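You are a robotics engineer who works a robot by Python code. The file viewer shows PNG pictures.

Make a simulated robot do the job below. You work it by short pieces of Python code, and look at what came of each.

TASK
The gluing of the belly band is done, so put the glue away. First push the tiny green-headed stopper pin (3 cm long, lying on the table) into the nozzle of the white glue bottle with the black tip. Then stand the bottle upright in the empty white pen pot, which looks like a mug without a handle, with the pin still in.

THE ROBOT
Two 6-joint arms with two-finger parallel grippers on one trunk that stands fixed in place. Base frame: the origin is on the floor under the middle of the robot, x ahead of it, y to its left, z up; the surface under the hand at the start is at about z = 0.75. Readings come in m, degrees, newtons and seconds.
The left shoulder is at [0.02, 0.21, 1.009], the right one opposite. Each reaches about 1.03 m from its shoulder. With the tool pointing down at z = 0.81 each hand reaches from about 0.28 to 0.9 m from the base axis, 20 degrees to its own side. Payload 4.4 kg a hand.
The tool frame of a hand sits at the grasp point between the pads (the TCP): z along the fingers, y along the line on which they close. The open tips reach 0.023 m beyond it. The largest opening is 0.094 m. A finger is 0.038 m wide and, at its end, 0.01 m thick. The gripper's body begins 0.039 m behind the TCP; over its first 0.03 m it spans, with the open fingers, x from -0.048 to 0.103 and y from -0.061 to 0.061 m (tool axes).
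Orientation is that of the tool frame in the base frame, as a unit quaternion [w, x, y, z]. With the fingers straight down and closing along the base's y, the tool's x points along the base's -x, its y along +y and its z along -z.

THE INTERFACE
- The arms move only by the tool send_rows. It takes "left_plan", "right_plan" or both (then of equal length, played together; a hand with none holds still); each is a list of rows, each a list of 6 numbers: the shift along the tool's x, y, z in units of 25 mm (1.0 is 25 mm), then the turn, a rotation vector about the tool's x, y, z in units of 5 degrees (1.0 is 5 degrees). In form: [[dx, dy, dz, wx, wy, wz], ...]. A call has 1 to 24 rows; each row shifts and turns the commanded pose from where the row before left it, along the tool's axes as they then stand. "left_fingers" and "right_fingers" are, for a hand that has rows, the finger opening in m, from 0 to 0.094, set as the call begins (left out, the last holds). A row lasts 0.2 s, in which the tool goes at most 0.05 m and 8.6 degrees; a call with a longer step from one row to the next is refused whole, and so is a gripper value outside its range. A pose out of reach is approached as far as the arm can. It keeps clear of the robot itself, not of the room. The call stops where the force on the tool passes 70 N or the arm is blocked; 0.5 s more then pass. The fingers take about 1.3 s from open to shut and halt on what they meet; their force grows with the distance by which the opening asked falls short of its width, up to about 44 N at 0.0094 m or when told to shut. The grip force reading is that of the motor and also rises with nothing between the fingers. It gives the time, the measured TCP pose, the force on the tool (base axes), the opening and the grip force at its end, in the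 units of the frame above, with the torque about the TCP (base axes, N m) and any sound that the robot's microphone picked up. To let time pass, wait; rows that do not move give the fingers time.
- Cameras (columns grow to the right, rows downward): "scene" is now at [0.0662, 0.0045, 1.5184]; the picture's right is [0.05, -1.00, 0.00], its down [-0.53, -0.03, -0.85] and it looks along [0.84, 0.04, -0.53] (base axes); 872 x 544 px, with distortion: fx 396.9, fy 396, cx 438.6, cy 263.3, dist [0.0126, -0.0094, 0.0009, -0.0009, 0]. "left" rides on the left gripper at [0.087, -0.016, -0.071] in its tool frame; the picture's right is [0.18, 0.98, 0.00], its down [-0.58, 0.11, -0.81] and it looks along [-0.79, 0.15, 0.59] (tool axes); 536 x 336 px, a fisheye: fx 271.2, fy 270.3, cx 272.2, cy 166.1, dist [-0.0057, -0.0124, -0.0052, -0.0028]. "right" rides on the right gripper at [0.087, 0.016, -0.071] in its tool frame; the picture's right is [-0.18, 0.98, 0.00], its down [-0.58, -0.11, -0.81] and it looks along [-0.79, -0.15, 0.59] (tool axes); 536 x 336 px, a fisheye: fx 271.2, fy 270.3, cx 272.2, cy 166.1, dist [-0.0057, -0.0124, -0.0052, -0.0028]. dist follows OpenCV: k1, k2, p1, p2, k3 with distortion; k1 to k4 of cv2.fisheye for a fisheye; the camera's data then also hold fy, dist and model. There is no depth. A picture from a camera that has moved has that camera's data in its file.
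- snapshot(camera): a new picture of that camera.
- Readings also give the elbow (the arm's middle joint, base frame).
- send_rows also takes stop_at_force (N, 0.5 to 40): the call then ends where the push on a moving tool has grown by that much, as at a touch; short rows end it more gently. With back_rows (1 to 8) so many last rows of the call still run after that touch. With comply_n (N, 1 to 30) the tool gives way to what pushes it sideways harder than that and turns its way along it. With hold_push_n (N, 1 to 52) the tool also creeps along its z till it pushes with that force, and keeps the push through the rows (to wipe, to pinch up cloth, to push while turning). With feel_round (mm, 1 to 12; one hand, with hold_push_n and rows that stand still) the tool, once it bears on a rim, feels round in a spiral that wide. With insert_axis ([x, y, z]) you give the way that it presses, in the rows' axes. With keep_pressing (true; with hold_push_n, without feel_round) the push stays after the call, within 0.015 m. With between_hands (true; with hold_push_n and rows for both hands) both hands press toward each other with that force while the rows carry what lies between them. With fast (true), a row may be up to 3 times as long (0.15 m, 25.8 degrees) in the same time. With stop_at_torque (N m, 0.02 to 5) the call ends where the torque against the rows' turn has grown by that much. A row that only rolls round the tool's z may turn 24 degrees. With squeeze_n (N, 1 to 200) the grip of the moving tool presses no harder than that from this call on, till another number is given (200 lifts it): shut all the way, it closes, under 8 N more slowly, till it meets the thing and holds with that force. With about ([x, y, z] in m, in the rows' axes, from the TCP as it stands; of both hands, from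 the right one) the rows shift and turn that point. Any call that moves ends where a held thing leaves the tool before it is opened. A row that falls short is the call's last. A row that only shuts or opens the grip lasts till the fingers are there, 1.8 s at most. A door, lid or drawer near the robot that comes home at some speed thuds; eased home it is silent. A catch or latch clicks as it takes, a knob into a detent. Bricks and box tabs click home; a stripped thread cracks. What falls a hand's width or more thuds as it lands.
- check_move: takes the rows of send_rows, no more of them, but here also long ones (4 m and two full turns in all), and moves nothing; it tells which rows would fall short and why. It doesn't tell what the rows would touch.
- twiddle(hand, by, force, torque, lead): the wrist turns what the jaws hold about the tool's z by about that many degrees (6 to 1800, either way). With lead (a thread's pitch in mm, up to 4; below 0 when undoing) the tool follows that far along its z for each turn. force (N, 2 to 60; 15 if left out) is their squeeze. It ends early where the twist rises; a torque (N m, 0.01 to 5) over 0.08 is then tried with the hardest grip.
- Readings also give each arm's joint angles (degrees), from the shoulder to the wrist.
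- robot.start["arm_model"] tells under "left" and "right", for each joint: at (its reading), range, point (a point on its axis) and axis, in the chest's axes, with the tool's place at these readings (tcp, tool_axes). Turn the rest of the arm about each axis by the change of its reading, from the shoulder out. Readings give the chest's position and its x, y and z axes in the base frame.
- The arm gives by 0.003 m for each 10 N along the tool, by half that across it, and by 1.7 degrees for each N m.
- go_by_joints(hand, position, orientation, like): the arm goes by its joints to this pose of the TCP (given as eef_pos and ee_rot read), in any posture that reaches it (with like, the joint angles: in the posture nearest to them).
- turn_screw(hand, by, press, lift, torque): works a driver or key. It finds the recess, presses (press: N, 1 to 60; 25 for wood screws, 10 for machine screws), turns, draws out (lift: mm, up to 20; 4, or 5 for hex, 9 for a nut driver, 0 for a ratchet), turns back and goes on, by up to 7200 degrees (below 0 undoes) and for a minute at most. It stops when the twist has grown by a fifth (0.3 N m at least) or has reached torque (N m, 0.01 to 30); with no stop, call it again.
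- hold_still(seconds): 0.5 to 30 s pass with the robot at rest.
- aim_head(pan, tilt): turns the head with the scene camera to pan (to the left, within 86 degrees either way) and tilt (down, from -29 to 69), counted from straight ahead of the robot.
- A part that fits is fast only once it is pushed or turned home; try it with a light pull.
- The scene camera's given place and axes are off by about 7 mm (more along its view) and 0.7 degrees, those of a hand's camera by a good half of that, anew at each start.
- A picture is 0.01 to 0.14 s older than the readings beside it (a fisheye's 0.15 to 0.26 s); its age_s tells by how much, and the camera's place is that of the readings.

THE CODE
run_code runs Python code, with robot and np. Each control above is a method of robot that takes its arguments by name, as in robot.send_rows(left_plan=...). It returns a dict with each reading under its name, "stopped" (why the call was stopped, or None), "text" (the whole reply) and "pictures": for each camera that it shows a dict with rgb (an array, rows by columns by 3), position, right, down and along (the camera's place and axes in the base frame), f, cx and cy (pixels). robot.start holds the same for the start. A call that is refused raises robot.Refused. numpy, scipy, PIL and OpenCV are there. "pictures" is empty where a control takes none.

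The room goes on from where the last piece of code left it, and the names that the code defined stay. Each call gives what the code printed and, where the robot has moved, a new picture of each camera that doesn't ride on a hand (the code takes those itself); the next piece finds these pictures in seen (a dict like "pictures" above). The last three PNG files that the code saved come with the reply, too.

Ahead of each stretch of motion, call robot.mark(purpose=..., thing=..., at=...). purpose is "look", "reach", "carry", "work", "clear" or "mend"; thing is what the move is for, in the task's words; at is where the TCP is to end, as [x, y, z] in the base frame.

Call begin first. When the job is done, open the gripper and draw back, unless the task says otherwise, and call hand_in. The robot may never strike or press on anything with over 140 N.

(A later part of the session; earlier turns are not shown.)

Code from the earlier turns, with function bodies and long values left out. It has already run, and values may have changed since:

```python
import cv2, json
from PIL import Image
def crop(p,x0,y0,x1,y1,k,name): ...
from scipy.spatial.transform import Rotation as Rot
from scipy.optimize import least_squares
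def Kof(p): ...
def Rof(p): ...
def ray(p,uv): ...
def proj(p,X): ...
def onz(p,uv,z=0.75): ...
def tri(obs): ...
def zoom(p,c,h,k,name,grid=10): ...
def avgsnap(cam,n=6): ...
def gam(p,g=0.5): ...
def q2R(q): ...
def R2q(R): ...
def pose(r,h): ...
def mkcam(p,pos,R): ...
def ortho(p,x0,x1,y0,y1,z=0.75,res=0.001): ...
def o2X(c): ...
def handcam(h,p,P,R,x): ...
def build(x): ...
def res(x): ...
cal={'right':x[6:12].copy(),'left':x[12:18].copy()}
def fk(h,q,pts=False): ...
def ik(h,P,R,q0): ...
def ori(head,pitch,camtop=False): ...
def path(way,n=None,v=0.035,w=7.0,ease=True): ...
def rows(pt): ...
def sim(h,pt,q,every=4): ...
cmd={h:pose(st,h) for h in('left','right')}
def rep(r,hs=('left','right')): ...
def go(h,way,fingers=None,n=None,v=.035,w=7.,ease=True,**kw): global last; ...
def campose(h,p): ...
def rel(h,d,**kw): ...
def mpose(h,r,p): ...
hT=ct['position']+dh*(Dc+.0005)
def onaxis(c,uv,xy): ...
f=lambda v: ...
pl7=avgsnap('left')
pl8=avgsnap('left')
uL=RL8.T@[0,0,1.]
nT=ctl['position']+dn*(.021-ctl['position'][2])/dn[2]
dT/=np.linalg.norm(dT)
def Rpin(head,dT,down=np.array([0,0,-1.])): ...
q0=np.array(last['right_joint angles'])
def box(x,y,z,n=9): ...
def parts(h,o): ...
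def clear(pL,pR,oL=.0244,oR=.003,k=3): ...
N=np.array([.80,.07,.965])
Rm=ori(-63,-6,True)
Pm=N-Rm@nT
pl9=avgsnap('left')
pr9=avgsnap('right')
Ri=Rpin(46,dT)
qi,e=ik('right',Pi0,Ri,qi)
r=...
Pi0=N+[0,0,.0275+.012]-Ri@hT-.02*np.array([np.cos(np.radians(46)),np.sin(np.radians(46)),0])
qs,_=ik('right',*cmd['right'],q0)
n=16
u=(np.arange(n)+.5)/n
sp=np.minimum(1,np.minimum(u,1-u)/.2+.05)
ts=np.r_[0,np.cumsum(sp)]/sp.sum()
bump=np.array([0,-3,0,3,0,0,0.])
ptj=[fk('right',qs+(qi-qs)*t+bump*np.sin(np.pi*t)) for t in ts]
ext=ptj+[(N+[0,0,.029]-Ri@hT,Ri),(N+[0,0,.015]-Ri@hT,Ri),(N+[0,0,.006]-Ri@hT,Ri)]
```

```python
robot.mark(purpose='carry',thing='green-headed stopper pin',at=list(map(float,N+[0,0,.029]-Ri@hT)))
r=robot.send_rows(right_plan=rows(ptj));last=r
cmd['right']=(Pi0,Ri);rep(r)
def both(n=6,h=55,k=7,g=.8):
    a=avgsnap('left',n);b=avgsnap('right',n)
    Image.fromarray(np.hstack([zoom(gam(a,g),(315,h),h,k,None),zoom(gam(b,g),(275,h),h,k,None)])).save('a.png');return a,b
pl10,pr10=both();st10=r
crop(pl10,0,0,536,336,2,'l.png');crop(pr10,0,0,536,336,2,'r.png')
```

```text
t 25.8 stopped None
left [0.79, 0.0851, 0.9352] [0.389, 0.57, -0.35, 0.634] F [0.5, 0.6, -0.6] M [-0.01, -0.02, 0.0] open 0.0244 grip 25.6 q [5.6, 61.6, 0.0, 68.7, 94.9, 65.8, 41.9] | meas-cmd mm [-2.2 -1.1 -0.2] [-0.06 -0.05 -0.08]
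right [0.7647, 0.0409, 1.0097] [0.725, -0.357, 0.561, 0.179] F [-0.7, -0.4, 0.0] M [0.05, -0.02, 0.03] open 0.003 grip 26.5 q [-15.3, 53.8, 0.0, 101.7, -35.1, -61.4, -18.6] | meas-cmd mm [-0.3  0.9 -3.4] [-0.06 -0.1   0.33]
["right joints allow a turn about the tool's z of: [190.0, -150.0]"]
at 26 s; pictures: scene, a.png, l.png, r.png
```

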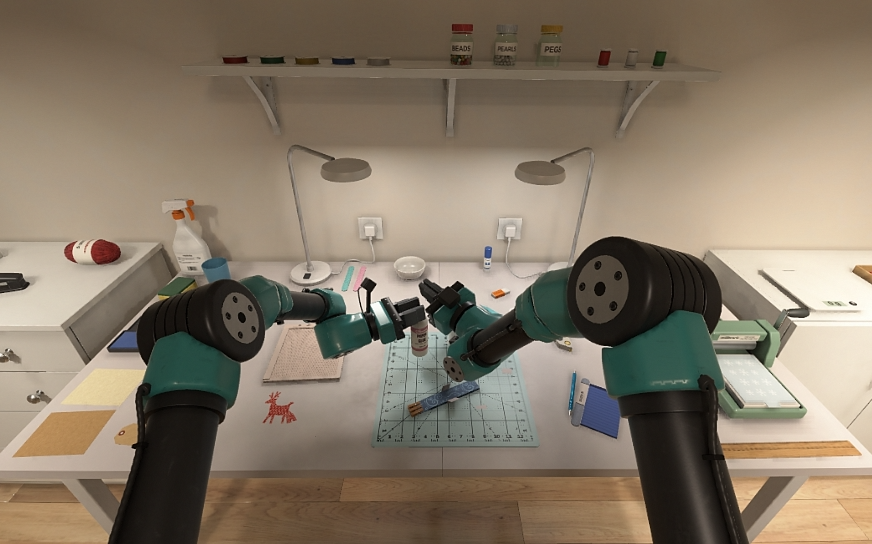

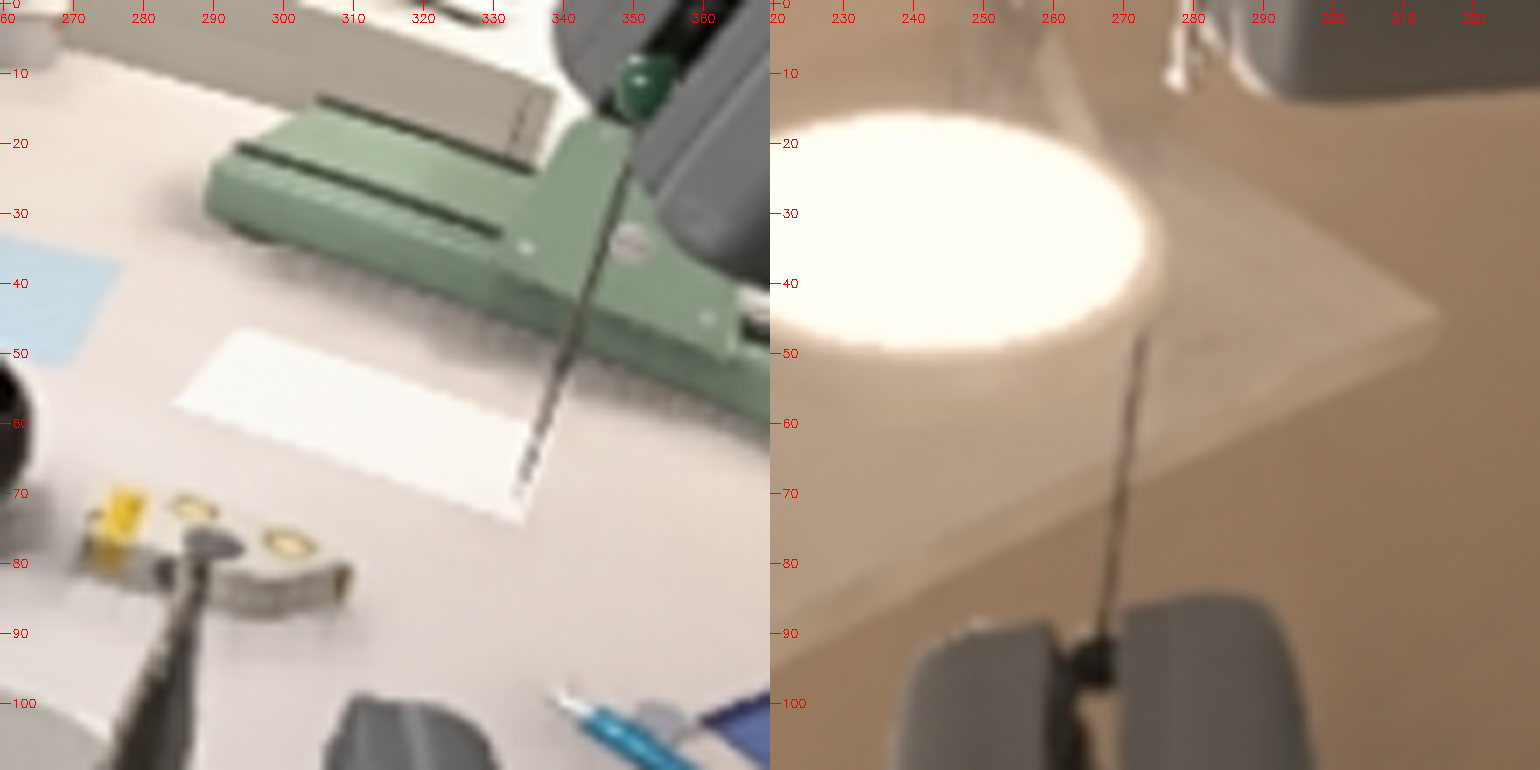

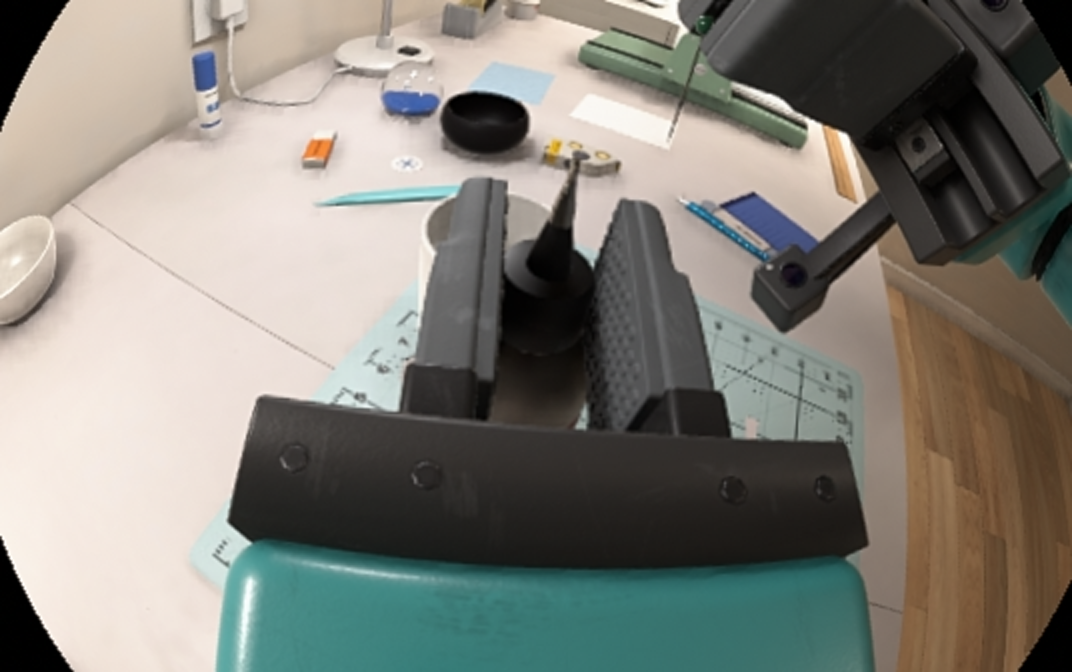

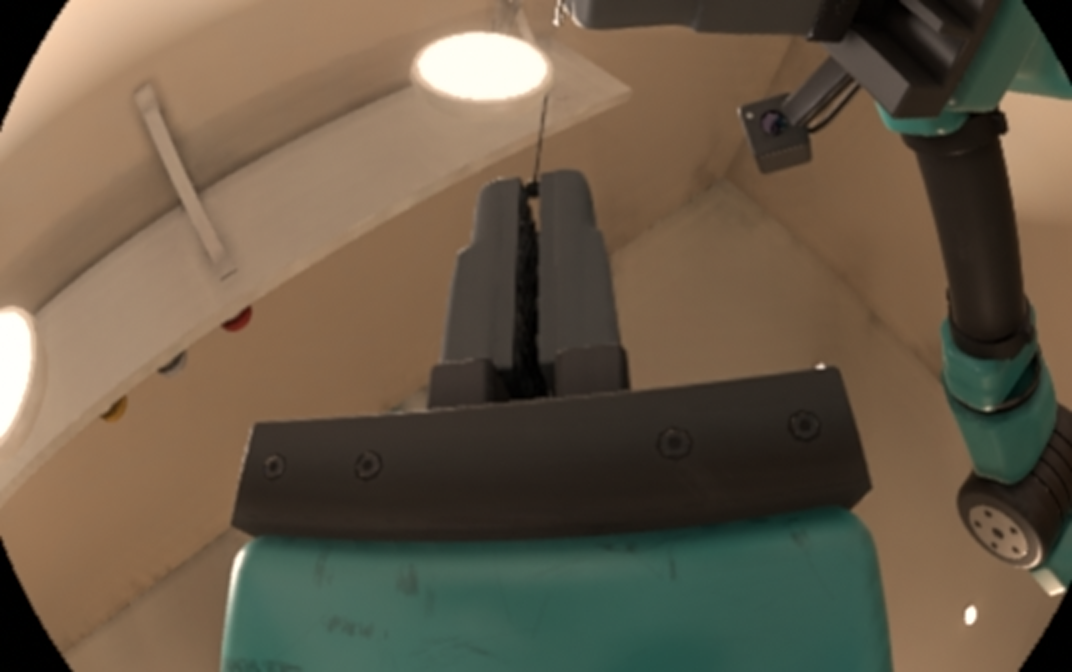

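```python
from scipy.ndimage import map_coordinates, gaussian_filter
PLm,RLm=mpose('left',st10,pl10);PRm,RRm=mpose('right',st10,pr10);print(PLm,PRm)
cL=handcam('left',pl10,PLm,RLm,cal['left'])
def stereo(pairs,PR,RR,ps=.003,rs=.005,verbose=True):
    c0=handcam('right',pr10,PR,RR,cal['right'])
    mk=lambda v:mkcam(c0,c0['position']+v[:3],Rot.from_rotvec(v[3:6]).as_matrix()@Rof(c0))
    def f(v):
        c=mk(v);X=v[6:].reshape(-1,3)
        return np.r_[v[:3]/ps,v[3:6]/rs,(proj(cL,X)-[a for a,b in pairs]).ravel()/.4,(proj(c,X)-[b for a,b in pairs]).ravel()/.4]
    v0=np.r_[np.zeros(6),np.concatenate([tri([(cL,a),(c0,b)])[0] for a,b in pairs])]
    so=least_squares(f,v0,x_scale=.001)
    if verbose:print('camfix',so.x[:6],'res',(so.fun[6:]*.4).round(2))
    return so.x[6:].reshape(-1,3),mk(so.x)
X,cR=stereo([((351.8,11.6),(266.3,94.3)),((333.6,70.5),(272.9,46.3)),((287.7,79.2),(278,12.3))],PRm,RRm)
d=X[1]-X[0];print(X,'len',np.linalg.norm(d),'dir',d/np.linalg.norm(d),'nozzle-tip',(X[2]-X[1])*1000,'axis',RLm@uL)
print('nT',RLm.T@(X[2]-PLm),'hT',RRm.T@(X[0]-PRm))
print('epi',proj(cL,cR['position']),proj(cR,cL['position']))
a=zoom(gam(pl8,1),(285,90),22,16,None,5);b=zoom(gam(pl7,1),(285,90),22,16,None,5);Image.fromarray(np.hstack([a,b])).save('a.png')
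a=zoom(gam(pl10,.7),(395,138),20,16,None,5);b=zoom(gam(pr10,.7),(386,62),20,16,None,5);Image.fromarray(np.hstack([a,b])).save('b.png')
```

```text
[0.7907 0.0842 0.9346] [0.7643 0.041  1.0104]
camfix [ 0.0001  0.0013 -0.0021 -0.0009  0.0008  0.0003] res [ 0.03 -0.01 -0.05  0.05  0.03 -0.05 -0.01 -0.03 -0.01  0.06  0.02 -0.06]
[[0.7844 0.0563 0.9975]
 [0.7837 0.0545 0.9697]
 [0.7976 0.0711 0.9659]] len 0.02783253894816332 dir [-0.0218 -0.0649 -0.9977] nozzle-tip [13.8252 16.534  -3.8121] axis [-0.      0.0007  1.    ]
nT [ 0.0295 -0.0002  0.0181] hT [0.0161 0.0014 0.0233]
epi [394.4674 140.6203] [379.5534  63.0108]
at 26 s; pictures: a.png, b.png
```

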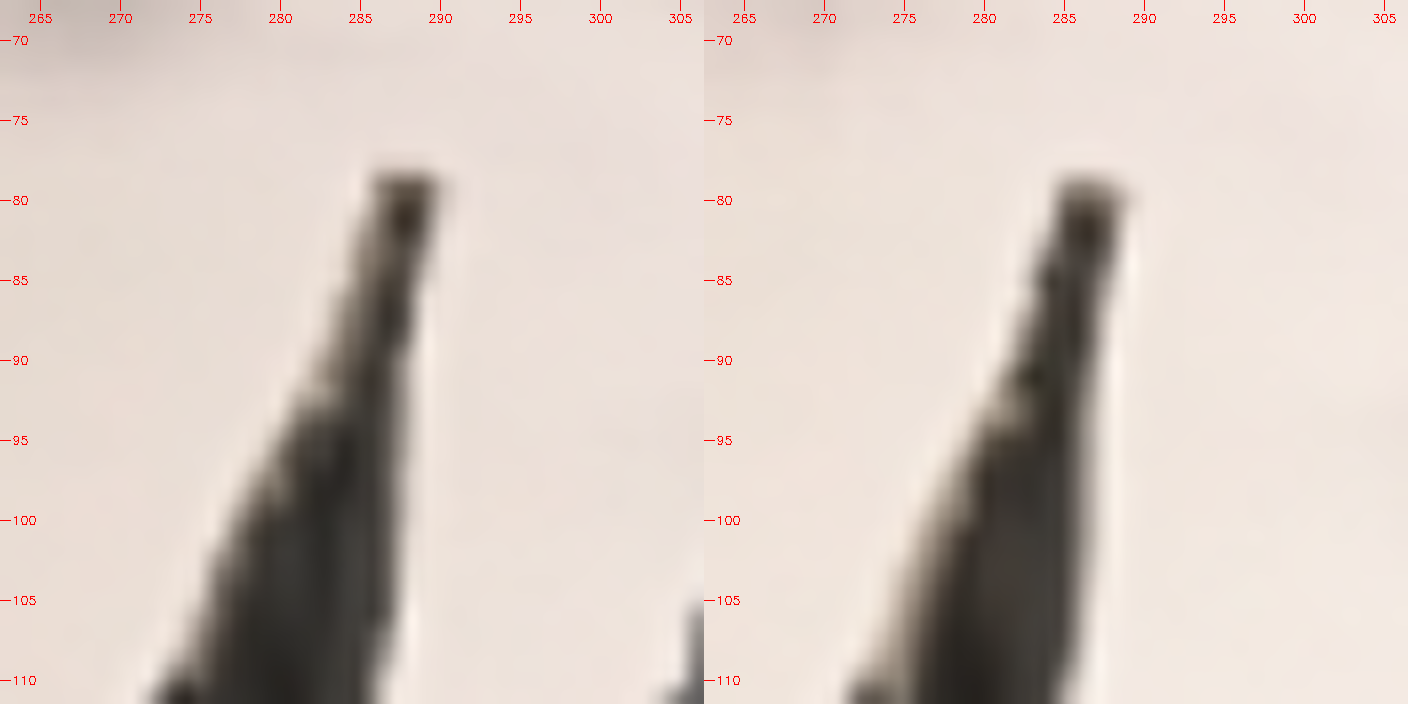

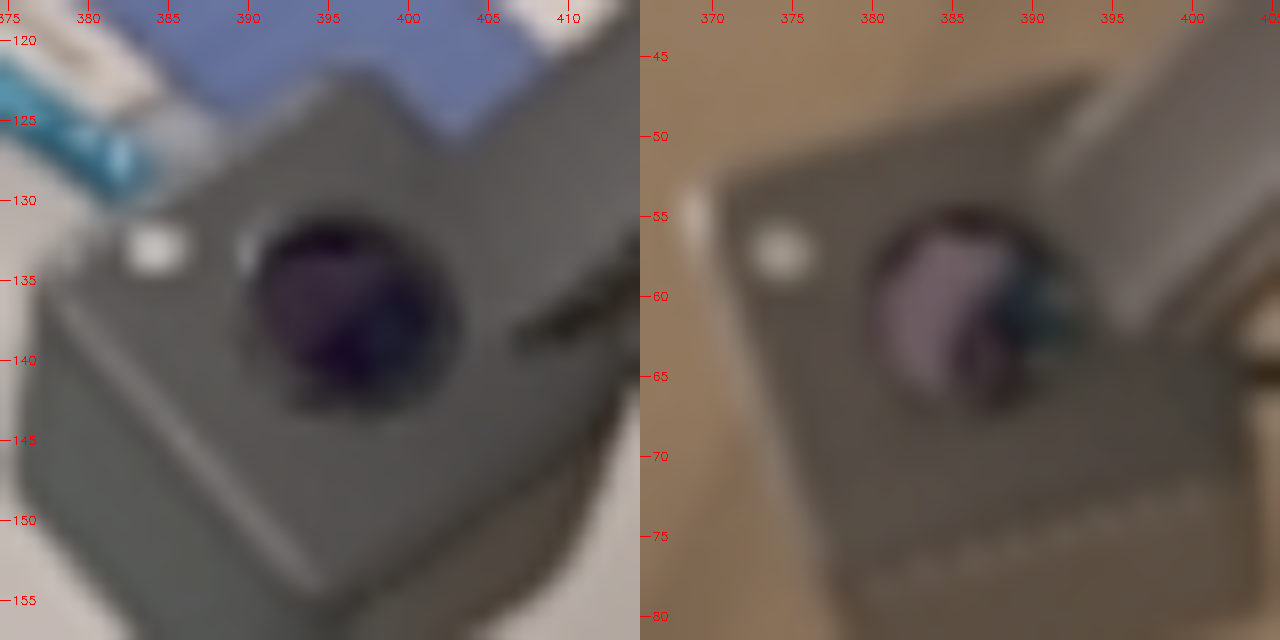

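```python
print(proj(cL,[X[2]-[0,0,.0305],X[2]-[0,0,.017],X[2]-[0,0,.006]]))
def align(a,b):
    a=a/np.linalg.norm(a);b=b/np.linalg.norm(b);c=np.cross(a,b);s_=np.linalg.norm(c);return Rot.from_rotvec(c/max(s_,1e-12)*np.arctan2(s_,a@b)).as_matrix()
def about(h,ptT,dR,dp):
    P,R=cmd[h];R2=dR@R;return (P+R@ptT+np.array(dp)-R2@ptT,R2)
tT=RRm.T@(X[1]-PRm)
dR=Rot.from_rotvec([0,0,np.radians(4)]).as_matrix()@align(d,np.array([0,0,-1.]))
tgt=about('right',tT,dR,X[2]-X[1]+[0,0,.0035])
r=go('right',[tgt],n=6)
def both(n=8,g=.8,name='a.png'):
    a=avgsnap('left',n);b=avgsnap('right',n)
    A=zoom(gam(a,g),(295,52),52,9,None)[:,:];B=zoom(gam(b,g),(275,52),52,9,None)
    Image.fromarray(np.hstack([A,B])).save(name);return a,b
pl11,pr11=both();st11=r
```

```text
[[272.9857 136.0304]
 [278.9529 112.8967]
 [284.4638  91.6608]]
t 27.4 stopped None
right [0.7801, 0.053, 1.0102] [0.735, -0.352, 0.537, 0.217] F [0.1, 0.3, 0.5] M [-0.02, 0.01, 0.0] open 0.003 grip 27.2 q [-14.5, 56.7, 0.0, 97.3, -40.2, -64.1, -13.2] | meas-cmd mm [ 1.   0.5 -1.2] [-0.06  0.02 -0.06]
["right joints allow a turn about the tool's z of: [180.0, -160.0]"]
at 27 s; pictures: scene, a.png
```

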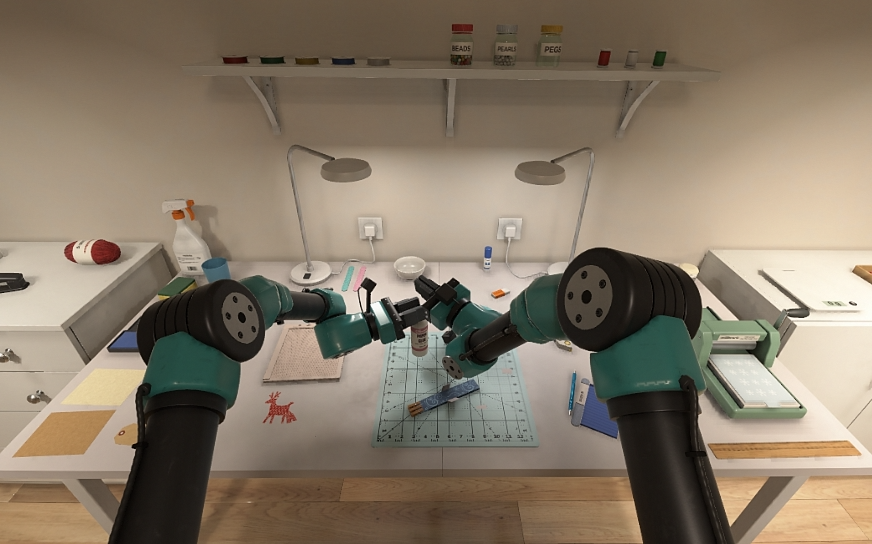

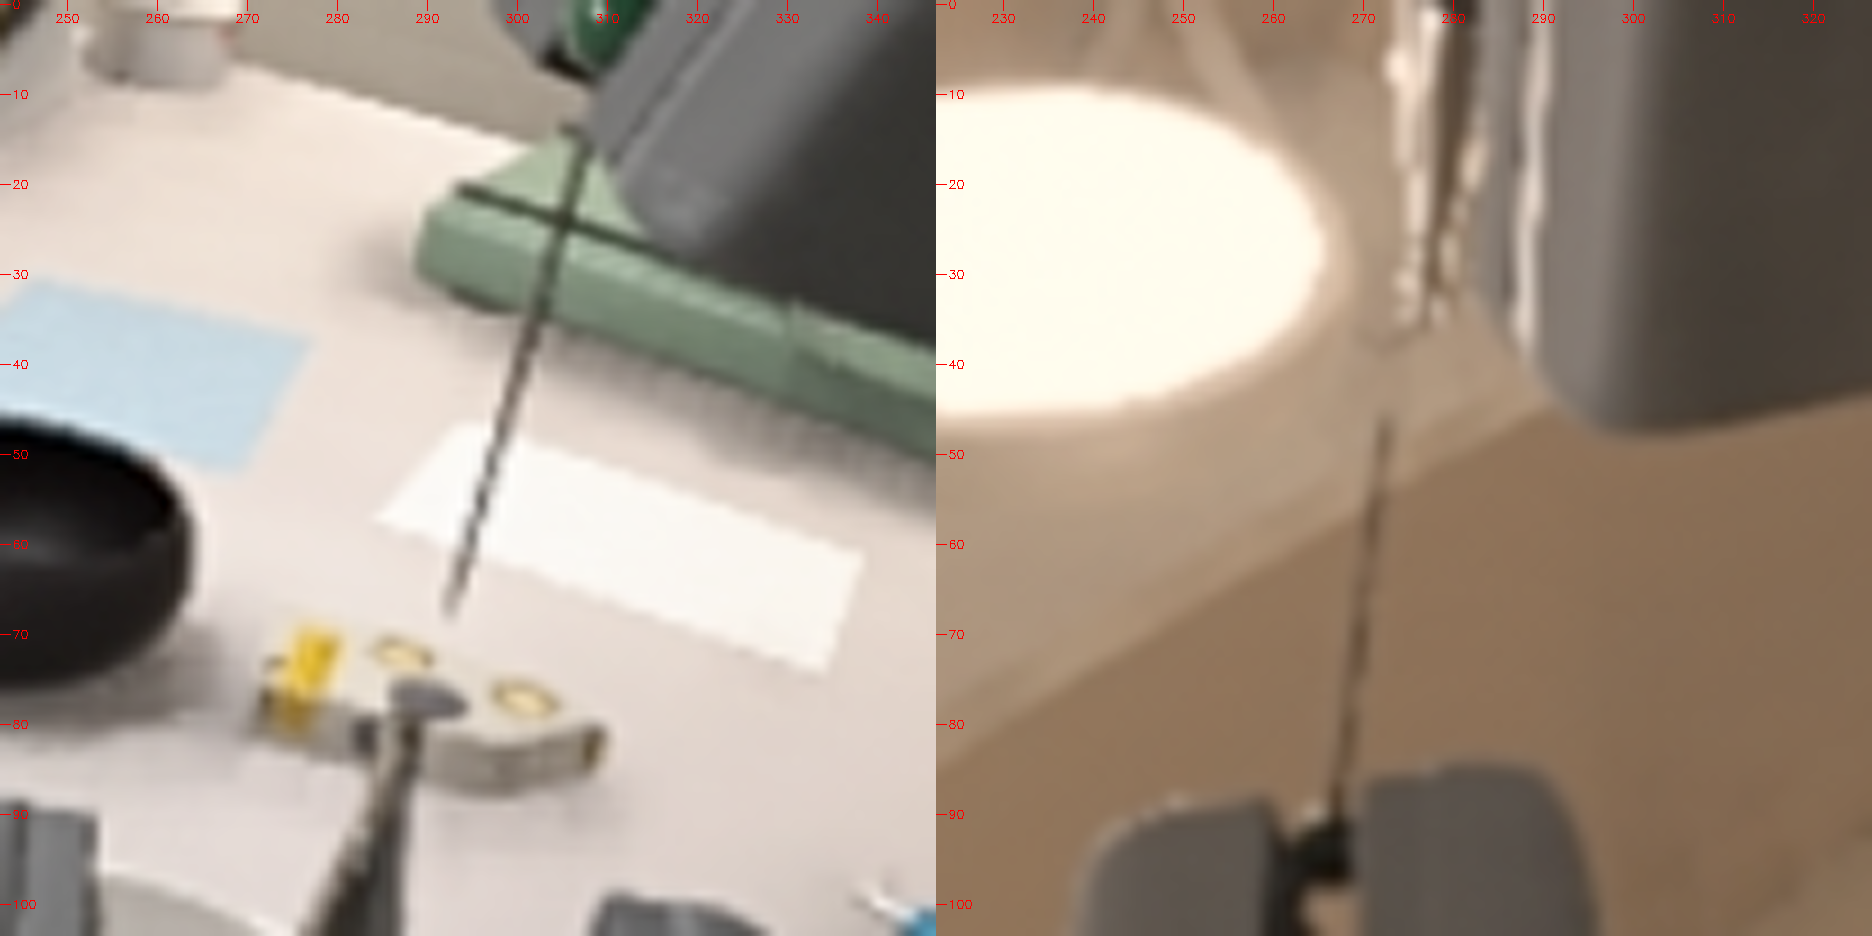

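```python
def grey(p): return p['f32'].mean(2)
def lin(p): return ((p['f32']/255.)**2.2).mean(2)
def fitline(img,p0,p1,hw=4,sign=-1):
    out=[]
    for v in range(int(min(p0[1],p1[1])),int(max(p0[1],p1[1]))+1):
        u=p0[0]+(p1[0]-p0[0])*(v-p0[1])/(p1[1]-p0[1]);us=np.arange(int(round(u))-hw,int(round(u))+hw+1);row=img[v,us]
        bg=np.linspace(row[0],row[-1],len(us));w=sign*(row-bg);w=np.maximum(w-.15*w.max(),0)
        if w.sum()>0: out.append((v,(w*us).sum()/w.sum(),w.sum()))
    o=np.array(out);so=least_squares(lambda c:np.polyval(c,o[:,0])-o[:,1],np.polyfit(o[:,0],o[:,1],1),loss='soft_l1',f_scale=.15)
    return so.x,np.std(so.fun)
ratio=grey(pl11)/grey(pl10)
lL,e1=fitline(ratio,(304.5,26),(293,65));lR,e2=fitline(grey(pr11),(272.2,49),(267.8,83));print(lL,e1,np.polyval(lL,[68,79.3]),lR,e2,np.polyval(lR,[46,35.5]))
nL,e3=fitline(grey(pl8),(287.3,81),(284.7,90),hw=5);print(nL,e3,np.polyval(nL,79.3))
def edges(img,v,u0,u1,frac=.35):
    row=img[v,u0:u1];bg=(row[0]+row[-1])/2;th=bg-frac*(bg-row.min());i=np.where(row<th)[0];a,b=i[0],i[-1]
    return u0+a-(th-row[a])/(row[a-1]-row[a]),u0+b+(th-row[b])/(row[b+1]-row[b])
E=np.array([(v,)+edges(grey(pl8),v,int(287.7-(v-79)*.24)-11,int(287.7-(v-79)*.24)+12,.25) for v in range(80,118)])
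cf=np.polyfit(E[:,0],E[:,1:].mean(1),1);print(cf,np.polyval(cf,79.3),(E[:10,2]-E[:10,1]).mean(),(E[:10,1:].mean(1)-np.polyval(cf,E[:10,0])).round(2))
print(np.arange(269,285));
for v in range(24,40): print(v,grey(pr11)[v,269:285].round().astype(int))
def stretch(p,c,h):
    im=p['f32'];sub=im[max(0,c[1]-h):c[1]+h,c[0]-h:c[0]+h];lo,hi=np.percentile(sub,[1,99]);return np.clip((im-lo)/(hi-lo)*255,0,255).astype(np.uint8)
def close(a,b,name='b.png'):
    Image.fromarray(np.hstack([zoom(a,(289,76),20,18,None,5),zoom(b,(277,36),20,18,None,5)])).save(name)
close(pl11,pr11)
```

```text
code28:12: RuntimeWarning: divide by zero encountered in divide
  ratio=grey(pl11)/grey(pl10)
code28:12: RuntimeWarning: invalid value encountered in divide
  ratio=grey(pl11)/grey(pl10)
[ -0.2943 312.2854] 0.14325456742291212 [292.2742 288.9488] [ -0.1242 278.2636] 0.13788205923873262 [272.5526 273.8562]
[ -0.2365 306.8355] 0.06496950756600023 288.08371928716076
[ -0.2797 310.4075] 288.2242818526739 5.127966795861721 [-0.15 -0.15 -0.19 -0.15 -0.04  0.02 -0.15 -0.04  0.12  0.16]
[269 270 271 272 273 274 275 276 277 278 279 280 281 282 283 284]
24 [143 139 139 139 136 141 173 196 149  88  81 114 129 112 109 108]
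25 [144 139 139 138 136 139 165 181 135  87  99 116 116 111 111 107]
26 [146 138 137 136 134 135 148 155 113  91 127 136 114 111 112 107]
27 [149 137 134 134 133 136 153 160 111  94 144 150 118 111 111 106]
28 [152 137 132 132 130 135 159 170 114  91 142 150 119 112 111 106]
29 [153 138 132 130 129 139 156 155 102  85 132 142 120 119 114 106]
30 [152 138 131 129 134 160 177 154  96  81 122 134 119 118 112 106]
31 [150 136 130 129 137 168 189 163 101  83 105 118 116 116 110 106]
32 [147 134 130 128 131 149 169 158 109 104 106 107 121 125 115 107]
33 [143 133 131 129 129 137 153 149 116 136 129 113 127 132 123 112]
34 [139 133 130 129 132 149 161 144 117 151 143 120 127 132 129 117]
35 [136 130 129 128 131 144 150 129 110 141 141 126 127 131 130 121]
36 [131 126 126 127 126 125 125 117 112 130 135 130 128 130 130 125]
37 [130 122 121 122 118 114 116 122 125 130 132 130 130 131 131 128]
38 [132 126 121 118 116 116 123 131 133 132 132 131 131 131 131 130]
39 [134 131 127 121 122 125 129 134 134 133 133 132 130 131 131 131]
at 27 s; pictures: b.png
```

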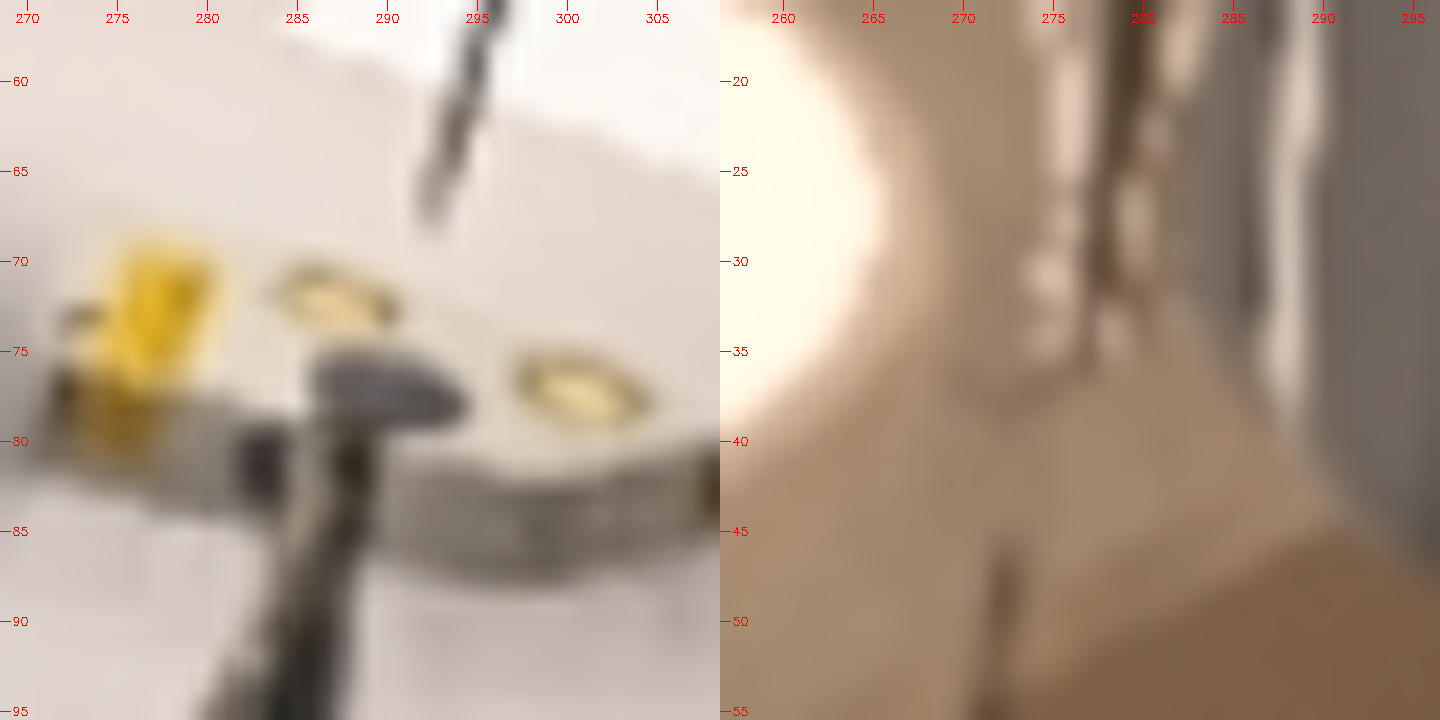

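```python
def solve(r,pr_,lL,lR,vL,vR,nozR,nozL=(288.1,79.3)):
    PR,RR=mpose('right',r,pr_)
    X,cR=stereo([((np.polyval(lL,vL),vL),(np.polyval(lR,vR),vR)),(nozL,nozR)],PR,RR)
    n1=np.cross(ray(cL,(np.polyval(lL,vL),vL)),ray(cL,(np.polyval(lL,vL-35),vL-35)))
    n2=np.cross(ray(cR,(np.polyval(lR,vR),vR)),ray(cR,(np.polyval(lR,vR+35),vR+35)))
    d=np.cross(n1,n2);d/=np.linalg.norm(d);d*=-np.sign(d[2])
    print('nozzle-tip mm',(X[1]-X[0])*1000,'dir',d);return X[1]-X[0],d,X,cR
off,d,X11,cR=solve(st11,pr11,lL,lR,68.2,45.7,(276.5,35))
print(proj(cR,[X11[1]-[0,0,.006],X11[1]-[0,0,.012]]),proj(cL,[X11[1]-[0,0,.016]]),np.polyval(cf,111))
```

```text
camfix [-0.0012  0.0013 -0.0016 -0.0005 -0.0001  0.0004] res [-0.08  0.08  0.08 -0.1  -0.01  0.11  0.03 -0.12]
nozzle-tip mm [ 0.0038  1.4547 -4.4571] dir [ 0.0194  0.0125 -0.9997]
[[278.5052  21.5453]
 [280.646    7.3381]] [279.8408 111.1188] 279.35658414726964
at 27 s; pictures: none, as the robot has not moved
```

```python
robot.mark(purpose='work',thing='green-headed stopper pin into the nozzle',at=list(map(float,cmd['right'][0]+[0,.0015,-.027])))
r=rel('right',[0,.00145,-.003],n=3)
pl12,pr12=both();st12=r;close(pl12,pr12)
ratio=(grey(pl12)+1)/(grey(pl10)+1)
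lL,e1=fitline(ratio,(302,30),(291.2,69));lR,e2=fitline(grey(pr12),(272.2,49),(267.8,83));print(lL,e1,np.polyval(lL,[76,79.3]),lR,e2,np.polyval(lR,[46,42]))
print('  ',np.arange(267,283));
for v in range(30,50): print(v,grey(pr12)[v,267:283].round().astype(int))
```

```text
t 28.3 stopped None
right [0.7786, 0.055, 1.0075] [0.735, -0.352, 0.537, 0.217] F [0.1, 0.0, -0.1] M [-0.03, -0.01, 0.02] open 0.003 grip 26.9 q [-14.6, 57.0, 0.0, 97.3, -40.1, -64.2, -13.3] | meas-cmd mm [-0.5  1.  -0.9] [-0.06  0.02 -0.06]
["right joints allow a turn about the tool's z of: [180.0, -150.0]"]
[ -0.2968 312.2636] 0.1069682511629213 [289.7074 288.728 ] [ -0.1248 278.2416] 0.14352069705442747 [272.5026 273.0016]
   [267 268 269 270 271 272 273 274 275 276 277 278 279 280 281 282]
30 [185 172 160 175 200 165 109  82 120 160 136 114 113 110 104 138]
31 [187 173 159 162 173 151 107  81 110 146 133 117 113 111 112 150]
32 [183 170 155 153 159 143 106  82 100 125 122 116 112 111 114 154]
33 [174 162 152 166 187 158 108  88  99 107 108 111 112 110 115 155]
34 [163 154 150 179 212 170 110 104 117 103 102 110 112 110 116 154]
35 [154 148 148 182 218 170 111 127 146 113 106 112 111 109 118 155]
36 [147 139 141 179 216 165 109 139 164 128 118 118 111 110 126 164]
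37 [144 135 134 171 210 155 100 138 167 135 125 120 110 109 134 176]
38 [146 139 136 168 200 142  91 133 165 141 127 118 109 109 138 182]
39 [145 141 142 162 177 126  94 135 164 148 135 122 110 108 143 190]
40 [142 140 142 152 154 123 126 155 166 151 142 129 114 108 148 196]
41 [141 139 141 148 149 140 156 171 165 150 145 138 122 109 147 196]
42 [141 140 142 148 151 148 153 155 150 145 146 143 130 112 141 188]
43 [142 141 144 148 150 149 148 146 144 143 145 146 138 120 131 172]
44 [141 142 145 147 148 146 146 145 144 144 146 147 141 125 121 144]
45 [140 141 144 147 145 137 139 144 145 145 145 144 138 126 117 125]
46 [140 140 143 146 140 121 129 143 145 143 141 135 128 123 123 129]
47 [141 142 144 146 136 108 118 138 142 138 132 127 124 122 124 128]
48 [142 143 145 144 132  99 106 128 134 130 127 125 124 123 123 123]
49 [141 142 144 143 128  97 105 124 129 128 127 126 124 121 117 114]
at 28 s; pictures: scene, a.png, b.png
```

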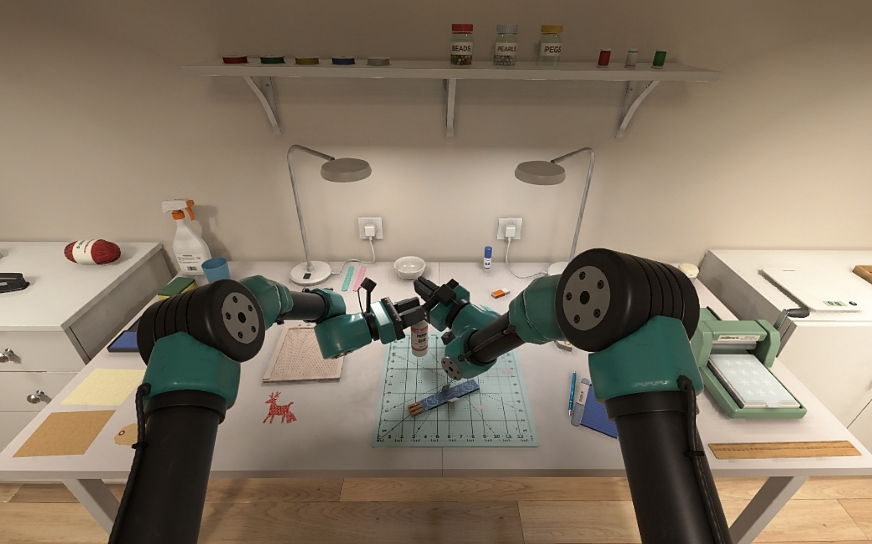

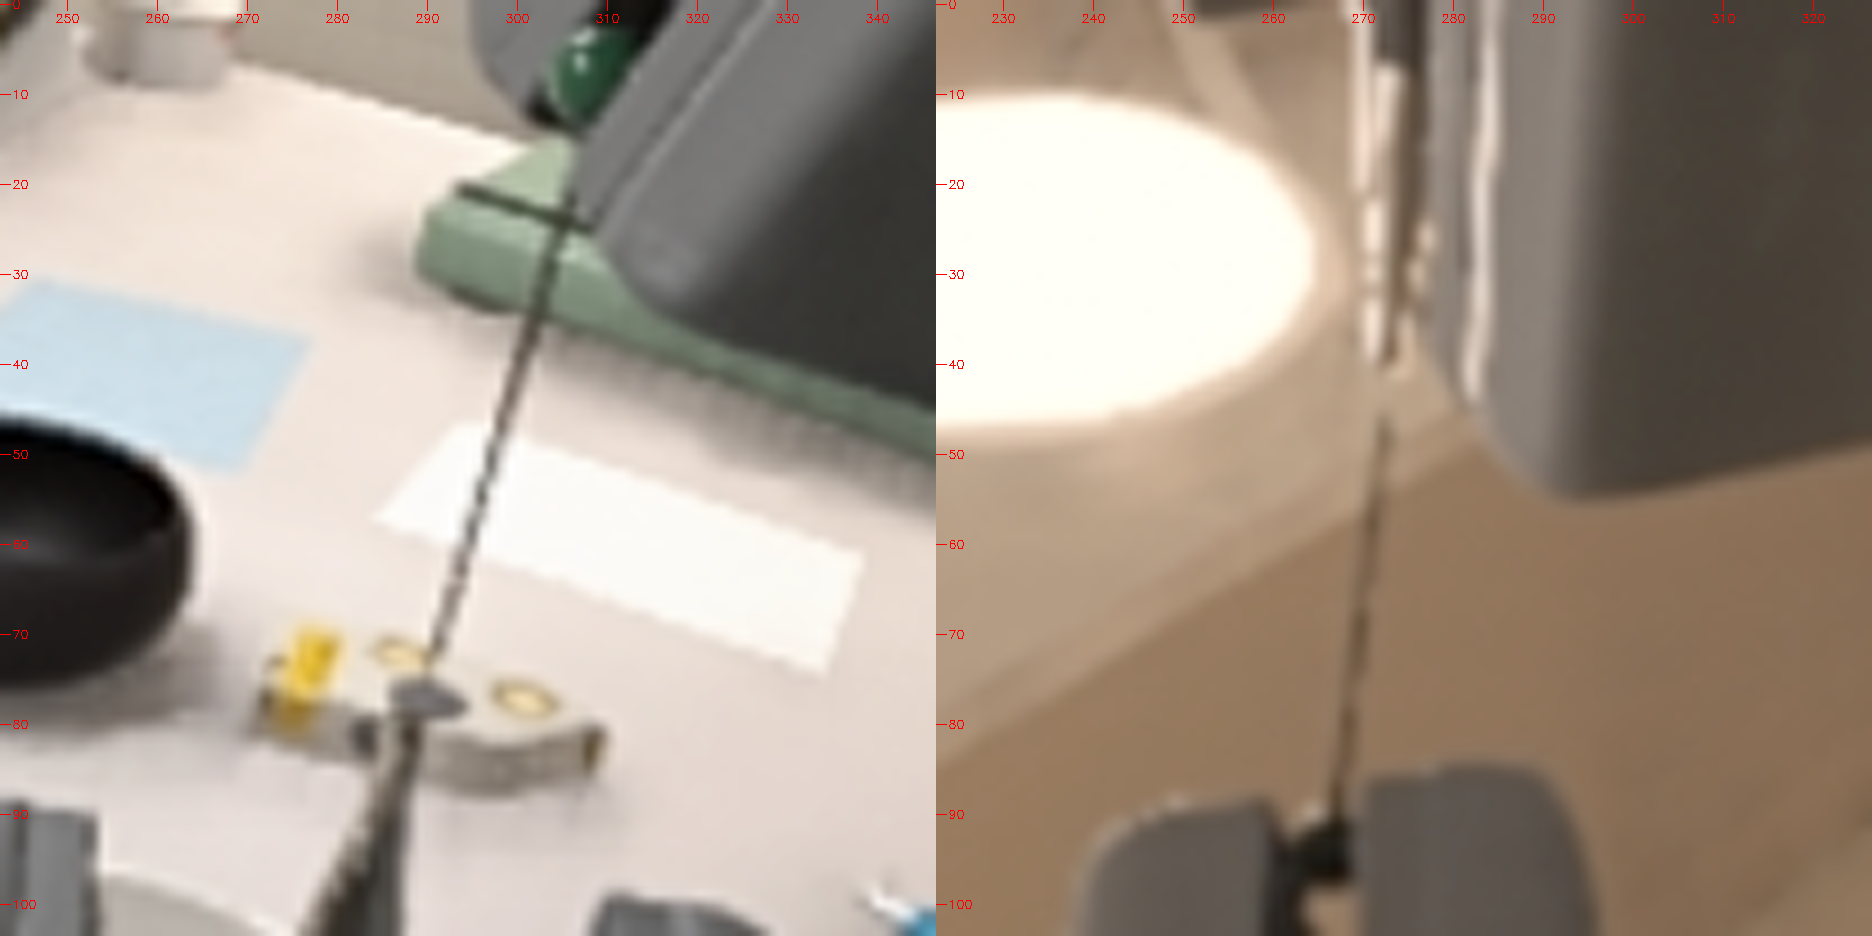

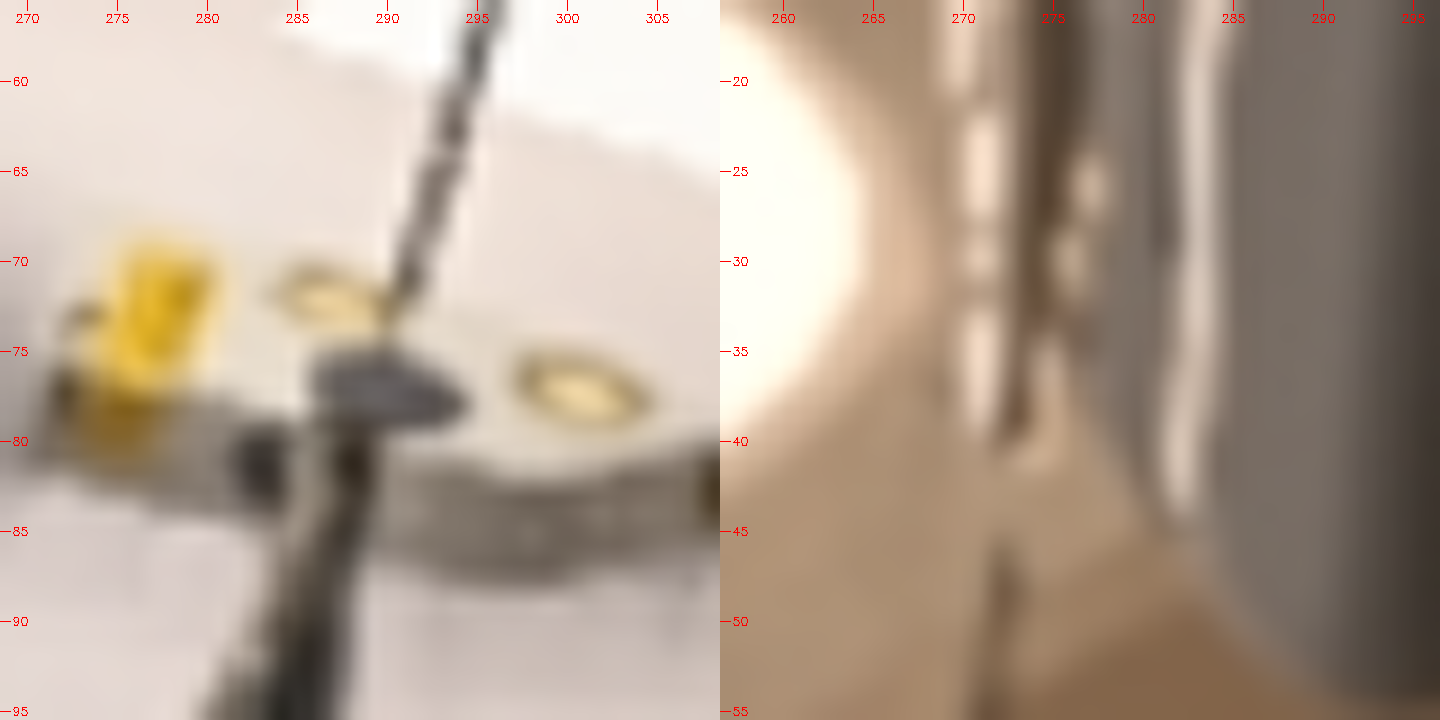

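```python
def conefit(p,vs=range(92,118)):
    E=np.array([(v,)+edges(grey(p),v,int(287.7-(v-79)*.27)-10,int(287.7-(v-79)*.27)+11,.3) for v in vs]);return (E[:,1:].mean(1)-np.polyval(cf,E[:,0])).mean()
print([round(conefit(p),2) for p in (pl8,pl9,pl10,pl11,pl12)])
for p in (pl9,pl10,pl11,pl12):
    w=np.eye(2,3,dtype=np.float32);m=np.zeros((336,536),np.uint8);m[100:120,278:292]=1
    print(cv2.findTransformECC(grey(pl8),grey(p),w,cv2.MOTION_TRANSLATION,(3,100,1e-6),m,1)[1][:,2])
print('  ',np.arange(285,295))
for v in range(69,80): print(v,ratio[v,285:295].round(2))
print('pl8',np.arange(282,293))
for v in range(76,90): print(v,grey(pl8)[v,282:293].round().astype(int))
off,d,X12,cR=solve(st12,pr12,lL,lR,73.8,45.7,(272.6,40.5))
```

```text
[np.float64(0.04), np.float64(-0.0), np.float64(0.01), np.float64(0.03), np.float64(0.02)]
[-0.1113  0.6442]
[-0.1026  0.6881]
[-0.0838  0.6884]
[-0.1029  0.4482]
   [285 286 287 288 289 290 291 292 293 294]
69 [1.02 1.02 1.02 1.03 1.05 1.04 0.7  0.67 0.86 1.05]
70 [1.02 1.02 1.02 1.03 1.04 1.01 0.58 0.69 0.98 1.05]
71 [1.02 1.02 1.03 1.03 1.02 0.92 0.48 0.66 0.99 1.04]
72 [1.01 1.02 1.03 1.04 1.01 0.85 0.63 0.81 1.03 1.03]
73 [1.01 1.02 1.01 1.02 1.04 0.97 0.9  0.95 1.03 1.03]
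74 [1.02 1.04 1.05 1.06 1.03 0.88 0.95 1.01 1.03 1.03]
75 [1.03 1.03 1.06 1.07 1.   0.78 0.94 1.03 1.04 1.02]
76 [1.02 1.03 1.04 1.06 1.01 0.82 0.95 1.03 1.03 1.03]
77 [1.03 1.02 1.02 1.03 1.04 1.01 1.02 1.03 1.03 1.03]
78 [1.02 1.01 1.01 1.02 1.02 1.03 1.04 1.03 1.04 1.02]
79 [1.01 0.99 0.97 0.95 0.96 1.01 1.02 1.03 1.03 1.03]
pl8 [282 283 284 285 286 287 288 289 290 291 292]
76 [221 222 222 223 222 224 224 225 225 224 223]
77 [222 223 224 225 220 220 221 222 226 225 224]
78 [222 223 225 226 203 193 193 197 218 225 225]
79 [223 224 227 225 159 116 103 117 179 213 225]
80 [223 225 227 219 156  98  72  99 177 214 225]
81 [223 225 222 197 139  77  51  99 188 220 227]
82 [224 226 217 171 125  78  59 112 201 227 227]
83 [224 225 210 152 118  87  81 134 212 229 227]
84 [225 223 203 139 109  82  88 160 216 229 226]
85 [226 223 200 133  92  68  93 182 219 228 226]
86 [226 208 167 118  80  59 102 207 225 227 225]
87 [226 200 145 107  72  54 102 213 226 227 224]
88 [224 193 131  99  68  58 110 219 228 226 225]
89 [214 176 118  90  65  72 132 228 230 226 225]
camfix [-0.0008  0.0009 -0.0011 -0.0003 -0.      0.0003] res [-0.1   0.11  0.1  -0.13 -0.02  0.15  0.03 -0.15]
nozzle-tip mm [ 0.2673 -0.0305 -2.5396] dir [ 0.0213  0.0161 -0.9996]
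at 28 s; pictures: none, as the robot has not moved
```

```python
r=rel('right',[.0003,-.00003,-.0008],n=2,ease=False)
def meas():
    a,b=both();close(a,b)
    ratio=(grey(a)+1)/(grey(pl10)+1)
    lL,e1=fitline(ratio,(299,40),(290.8,69));lR,e2=fitline(grey(b),(272.2,49),(267.8,83))
    print('L',lL,round(e1,2),np.polyval(lL,79.3),'R',lR,round(e2,2),np.polyval(lR,[46,42]),'cone',conefit(a))
    return a,b,lL,lR,ratio
pl13,pr13,lL,lR,ratio=meas();st13=r
print('  ',np.arange(267,283));
for v in range(33,50): print(v,grey(pr13)[v,267:283].round().astype(int))
print('  ',np.arange(285,295))
for v in range(70,82): print(v,ratio[v,285:295].round(2))
```

```text
t 29.0 stopped None
right [0.7786, 0.055, 1.0074] [0.735, -0.351, 0.538, 0.216] F [0.2, -1.1, -0.5] M [-0.01, 0.0, 0.0] open 0.003 grip 27.5 q [-14.6, 57.0, 0.0, 97.2, -40.1, -64.2, -13.3] | meas-cmd mm [-0.8  1.  -0.2] [-0.06  0.09 -0.25]
["right joints allow a turn about the tool's z of: [180.0, -150.0]"]
L [ -0.282  308.4295] 0.11 286.0650447761211 R [ -0.1188 277.8104] 0.12 [272.3456 272.8208] cone 0.014416220541238981
   [267 268 269 270 271 272 273 274 275 276 277 278 279 280 281 282]
33 [163 150 146 143 151 169 153 113  80 101 141 126 109 110 110 101]
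34 [158 146 144 141 144 156 144 111  79  90 121 114 107 111 111 101]
35 [152 145 142 139 150 174 157 114  81  86 105 108 110 112 111 101]
36 [148 144 141 139 160 196 172 117  89  98 100 109 115 113 111 100]
37 [145 144 142 140 162 202 174 115 105 131 109 109 117 113 110 101]
38 [144 144 142 139 160 197 167 112 124 164 126 111 116 113 110 106]
39 [144 142 141 139 153 178 149 102 129 175 136 115 118 112 109 111]
40 [143 140 139 139 145 152 123  88 121 166 137 123 122 112 108 112]
41 [141 138 138 139 143 141 111  82 112 153 138 130 125 113 106 110]
42 [138 136 138 140 144 143 113  88 112 149 140 131 123 111 106 110]
43 [136 136 138 140 145 145 124 108 120 141 140 136 128 116 106 108]
44 [136 137 140 141 143 144 137 134 134 136 139 141 137 124 110 111]
45 [137 139 140 142 141 134 136 140 139 138 140 142 139 129 113 116]
46 [137 139 140 142 136 118 125 138 140 139 139 137 133 127 117 118]
47 [137 138 140 141 132 105 117 137 139 137 134 130 128 127 121 119]
48 [139 140 141 140 127 100 113 133 135 133 131 129 129 130 126 119]
49 [140 140 141 139 125 100 111 129 131 130 130 130 131 131 126 118]
   [285 286 287 288 289 290 291 292 293 294]
70 [1.01 1.03 0.96 0.64 0.44 0.93 1.   1.01 1.   1.  ]
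71 [1.01 1.03 0.89 0.6  0.51 0.99 1.02 1.   1.   1.  ]
72 [1.01 1.01 0.8  0.59 0.62 1.   1.01 1.   1.   1.  ]
73 [1.01 1.01 0.77 0.69 0.86 1.03 1.02 1.   1.   1.  ]
74 [1.01 1.03 0.87 0.82 1.01 1.04 1.01 1.   1.   1.01]
75 [1.01 1.03 0.92 0.87 1.05 1.04 1.02 1.01 1.01 1.01]
76 [1.01 1.02 0.96 0.94 1.06 1.04 1.03 1.02 1.01 1.01]
77 [1.   1.01 1.01 1.01 1.02 1.01 1.01 1.01 1.01 1.01]
78 [1.01 1.01 1.01 1.01 1.01 1.   1.01 1.01 1.01 1.01]
79 [1.01 1.01 1.01 1.   1.01 1.   1.01 1.01 1.01 1.01]
80 [1.02 1.01 1.01 1.01 1.01 1.   1.01 1.01 1.01 1.01]
81 [0.96 0.99 1.   1.04 1.03 1.01 1.01 1.   1.01 1.01]
at 29 s; pictures: scene, a.png, b.png
```

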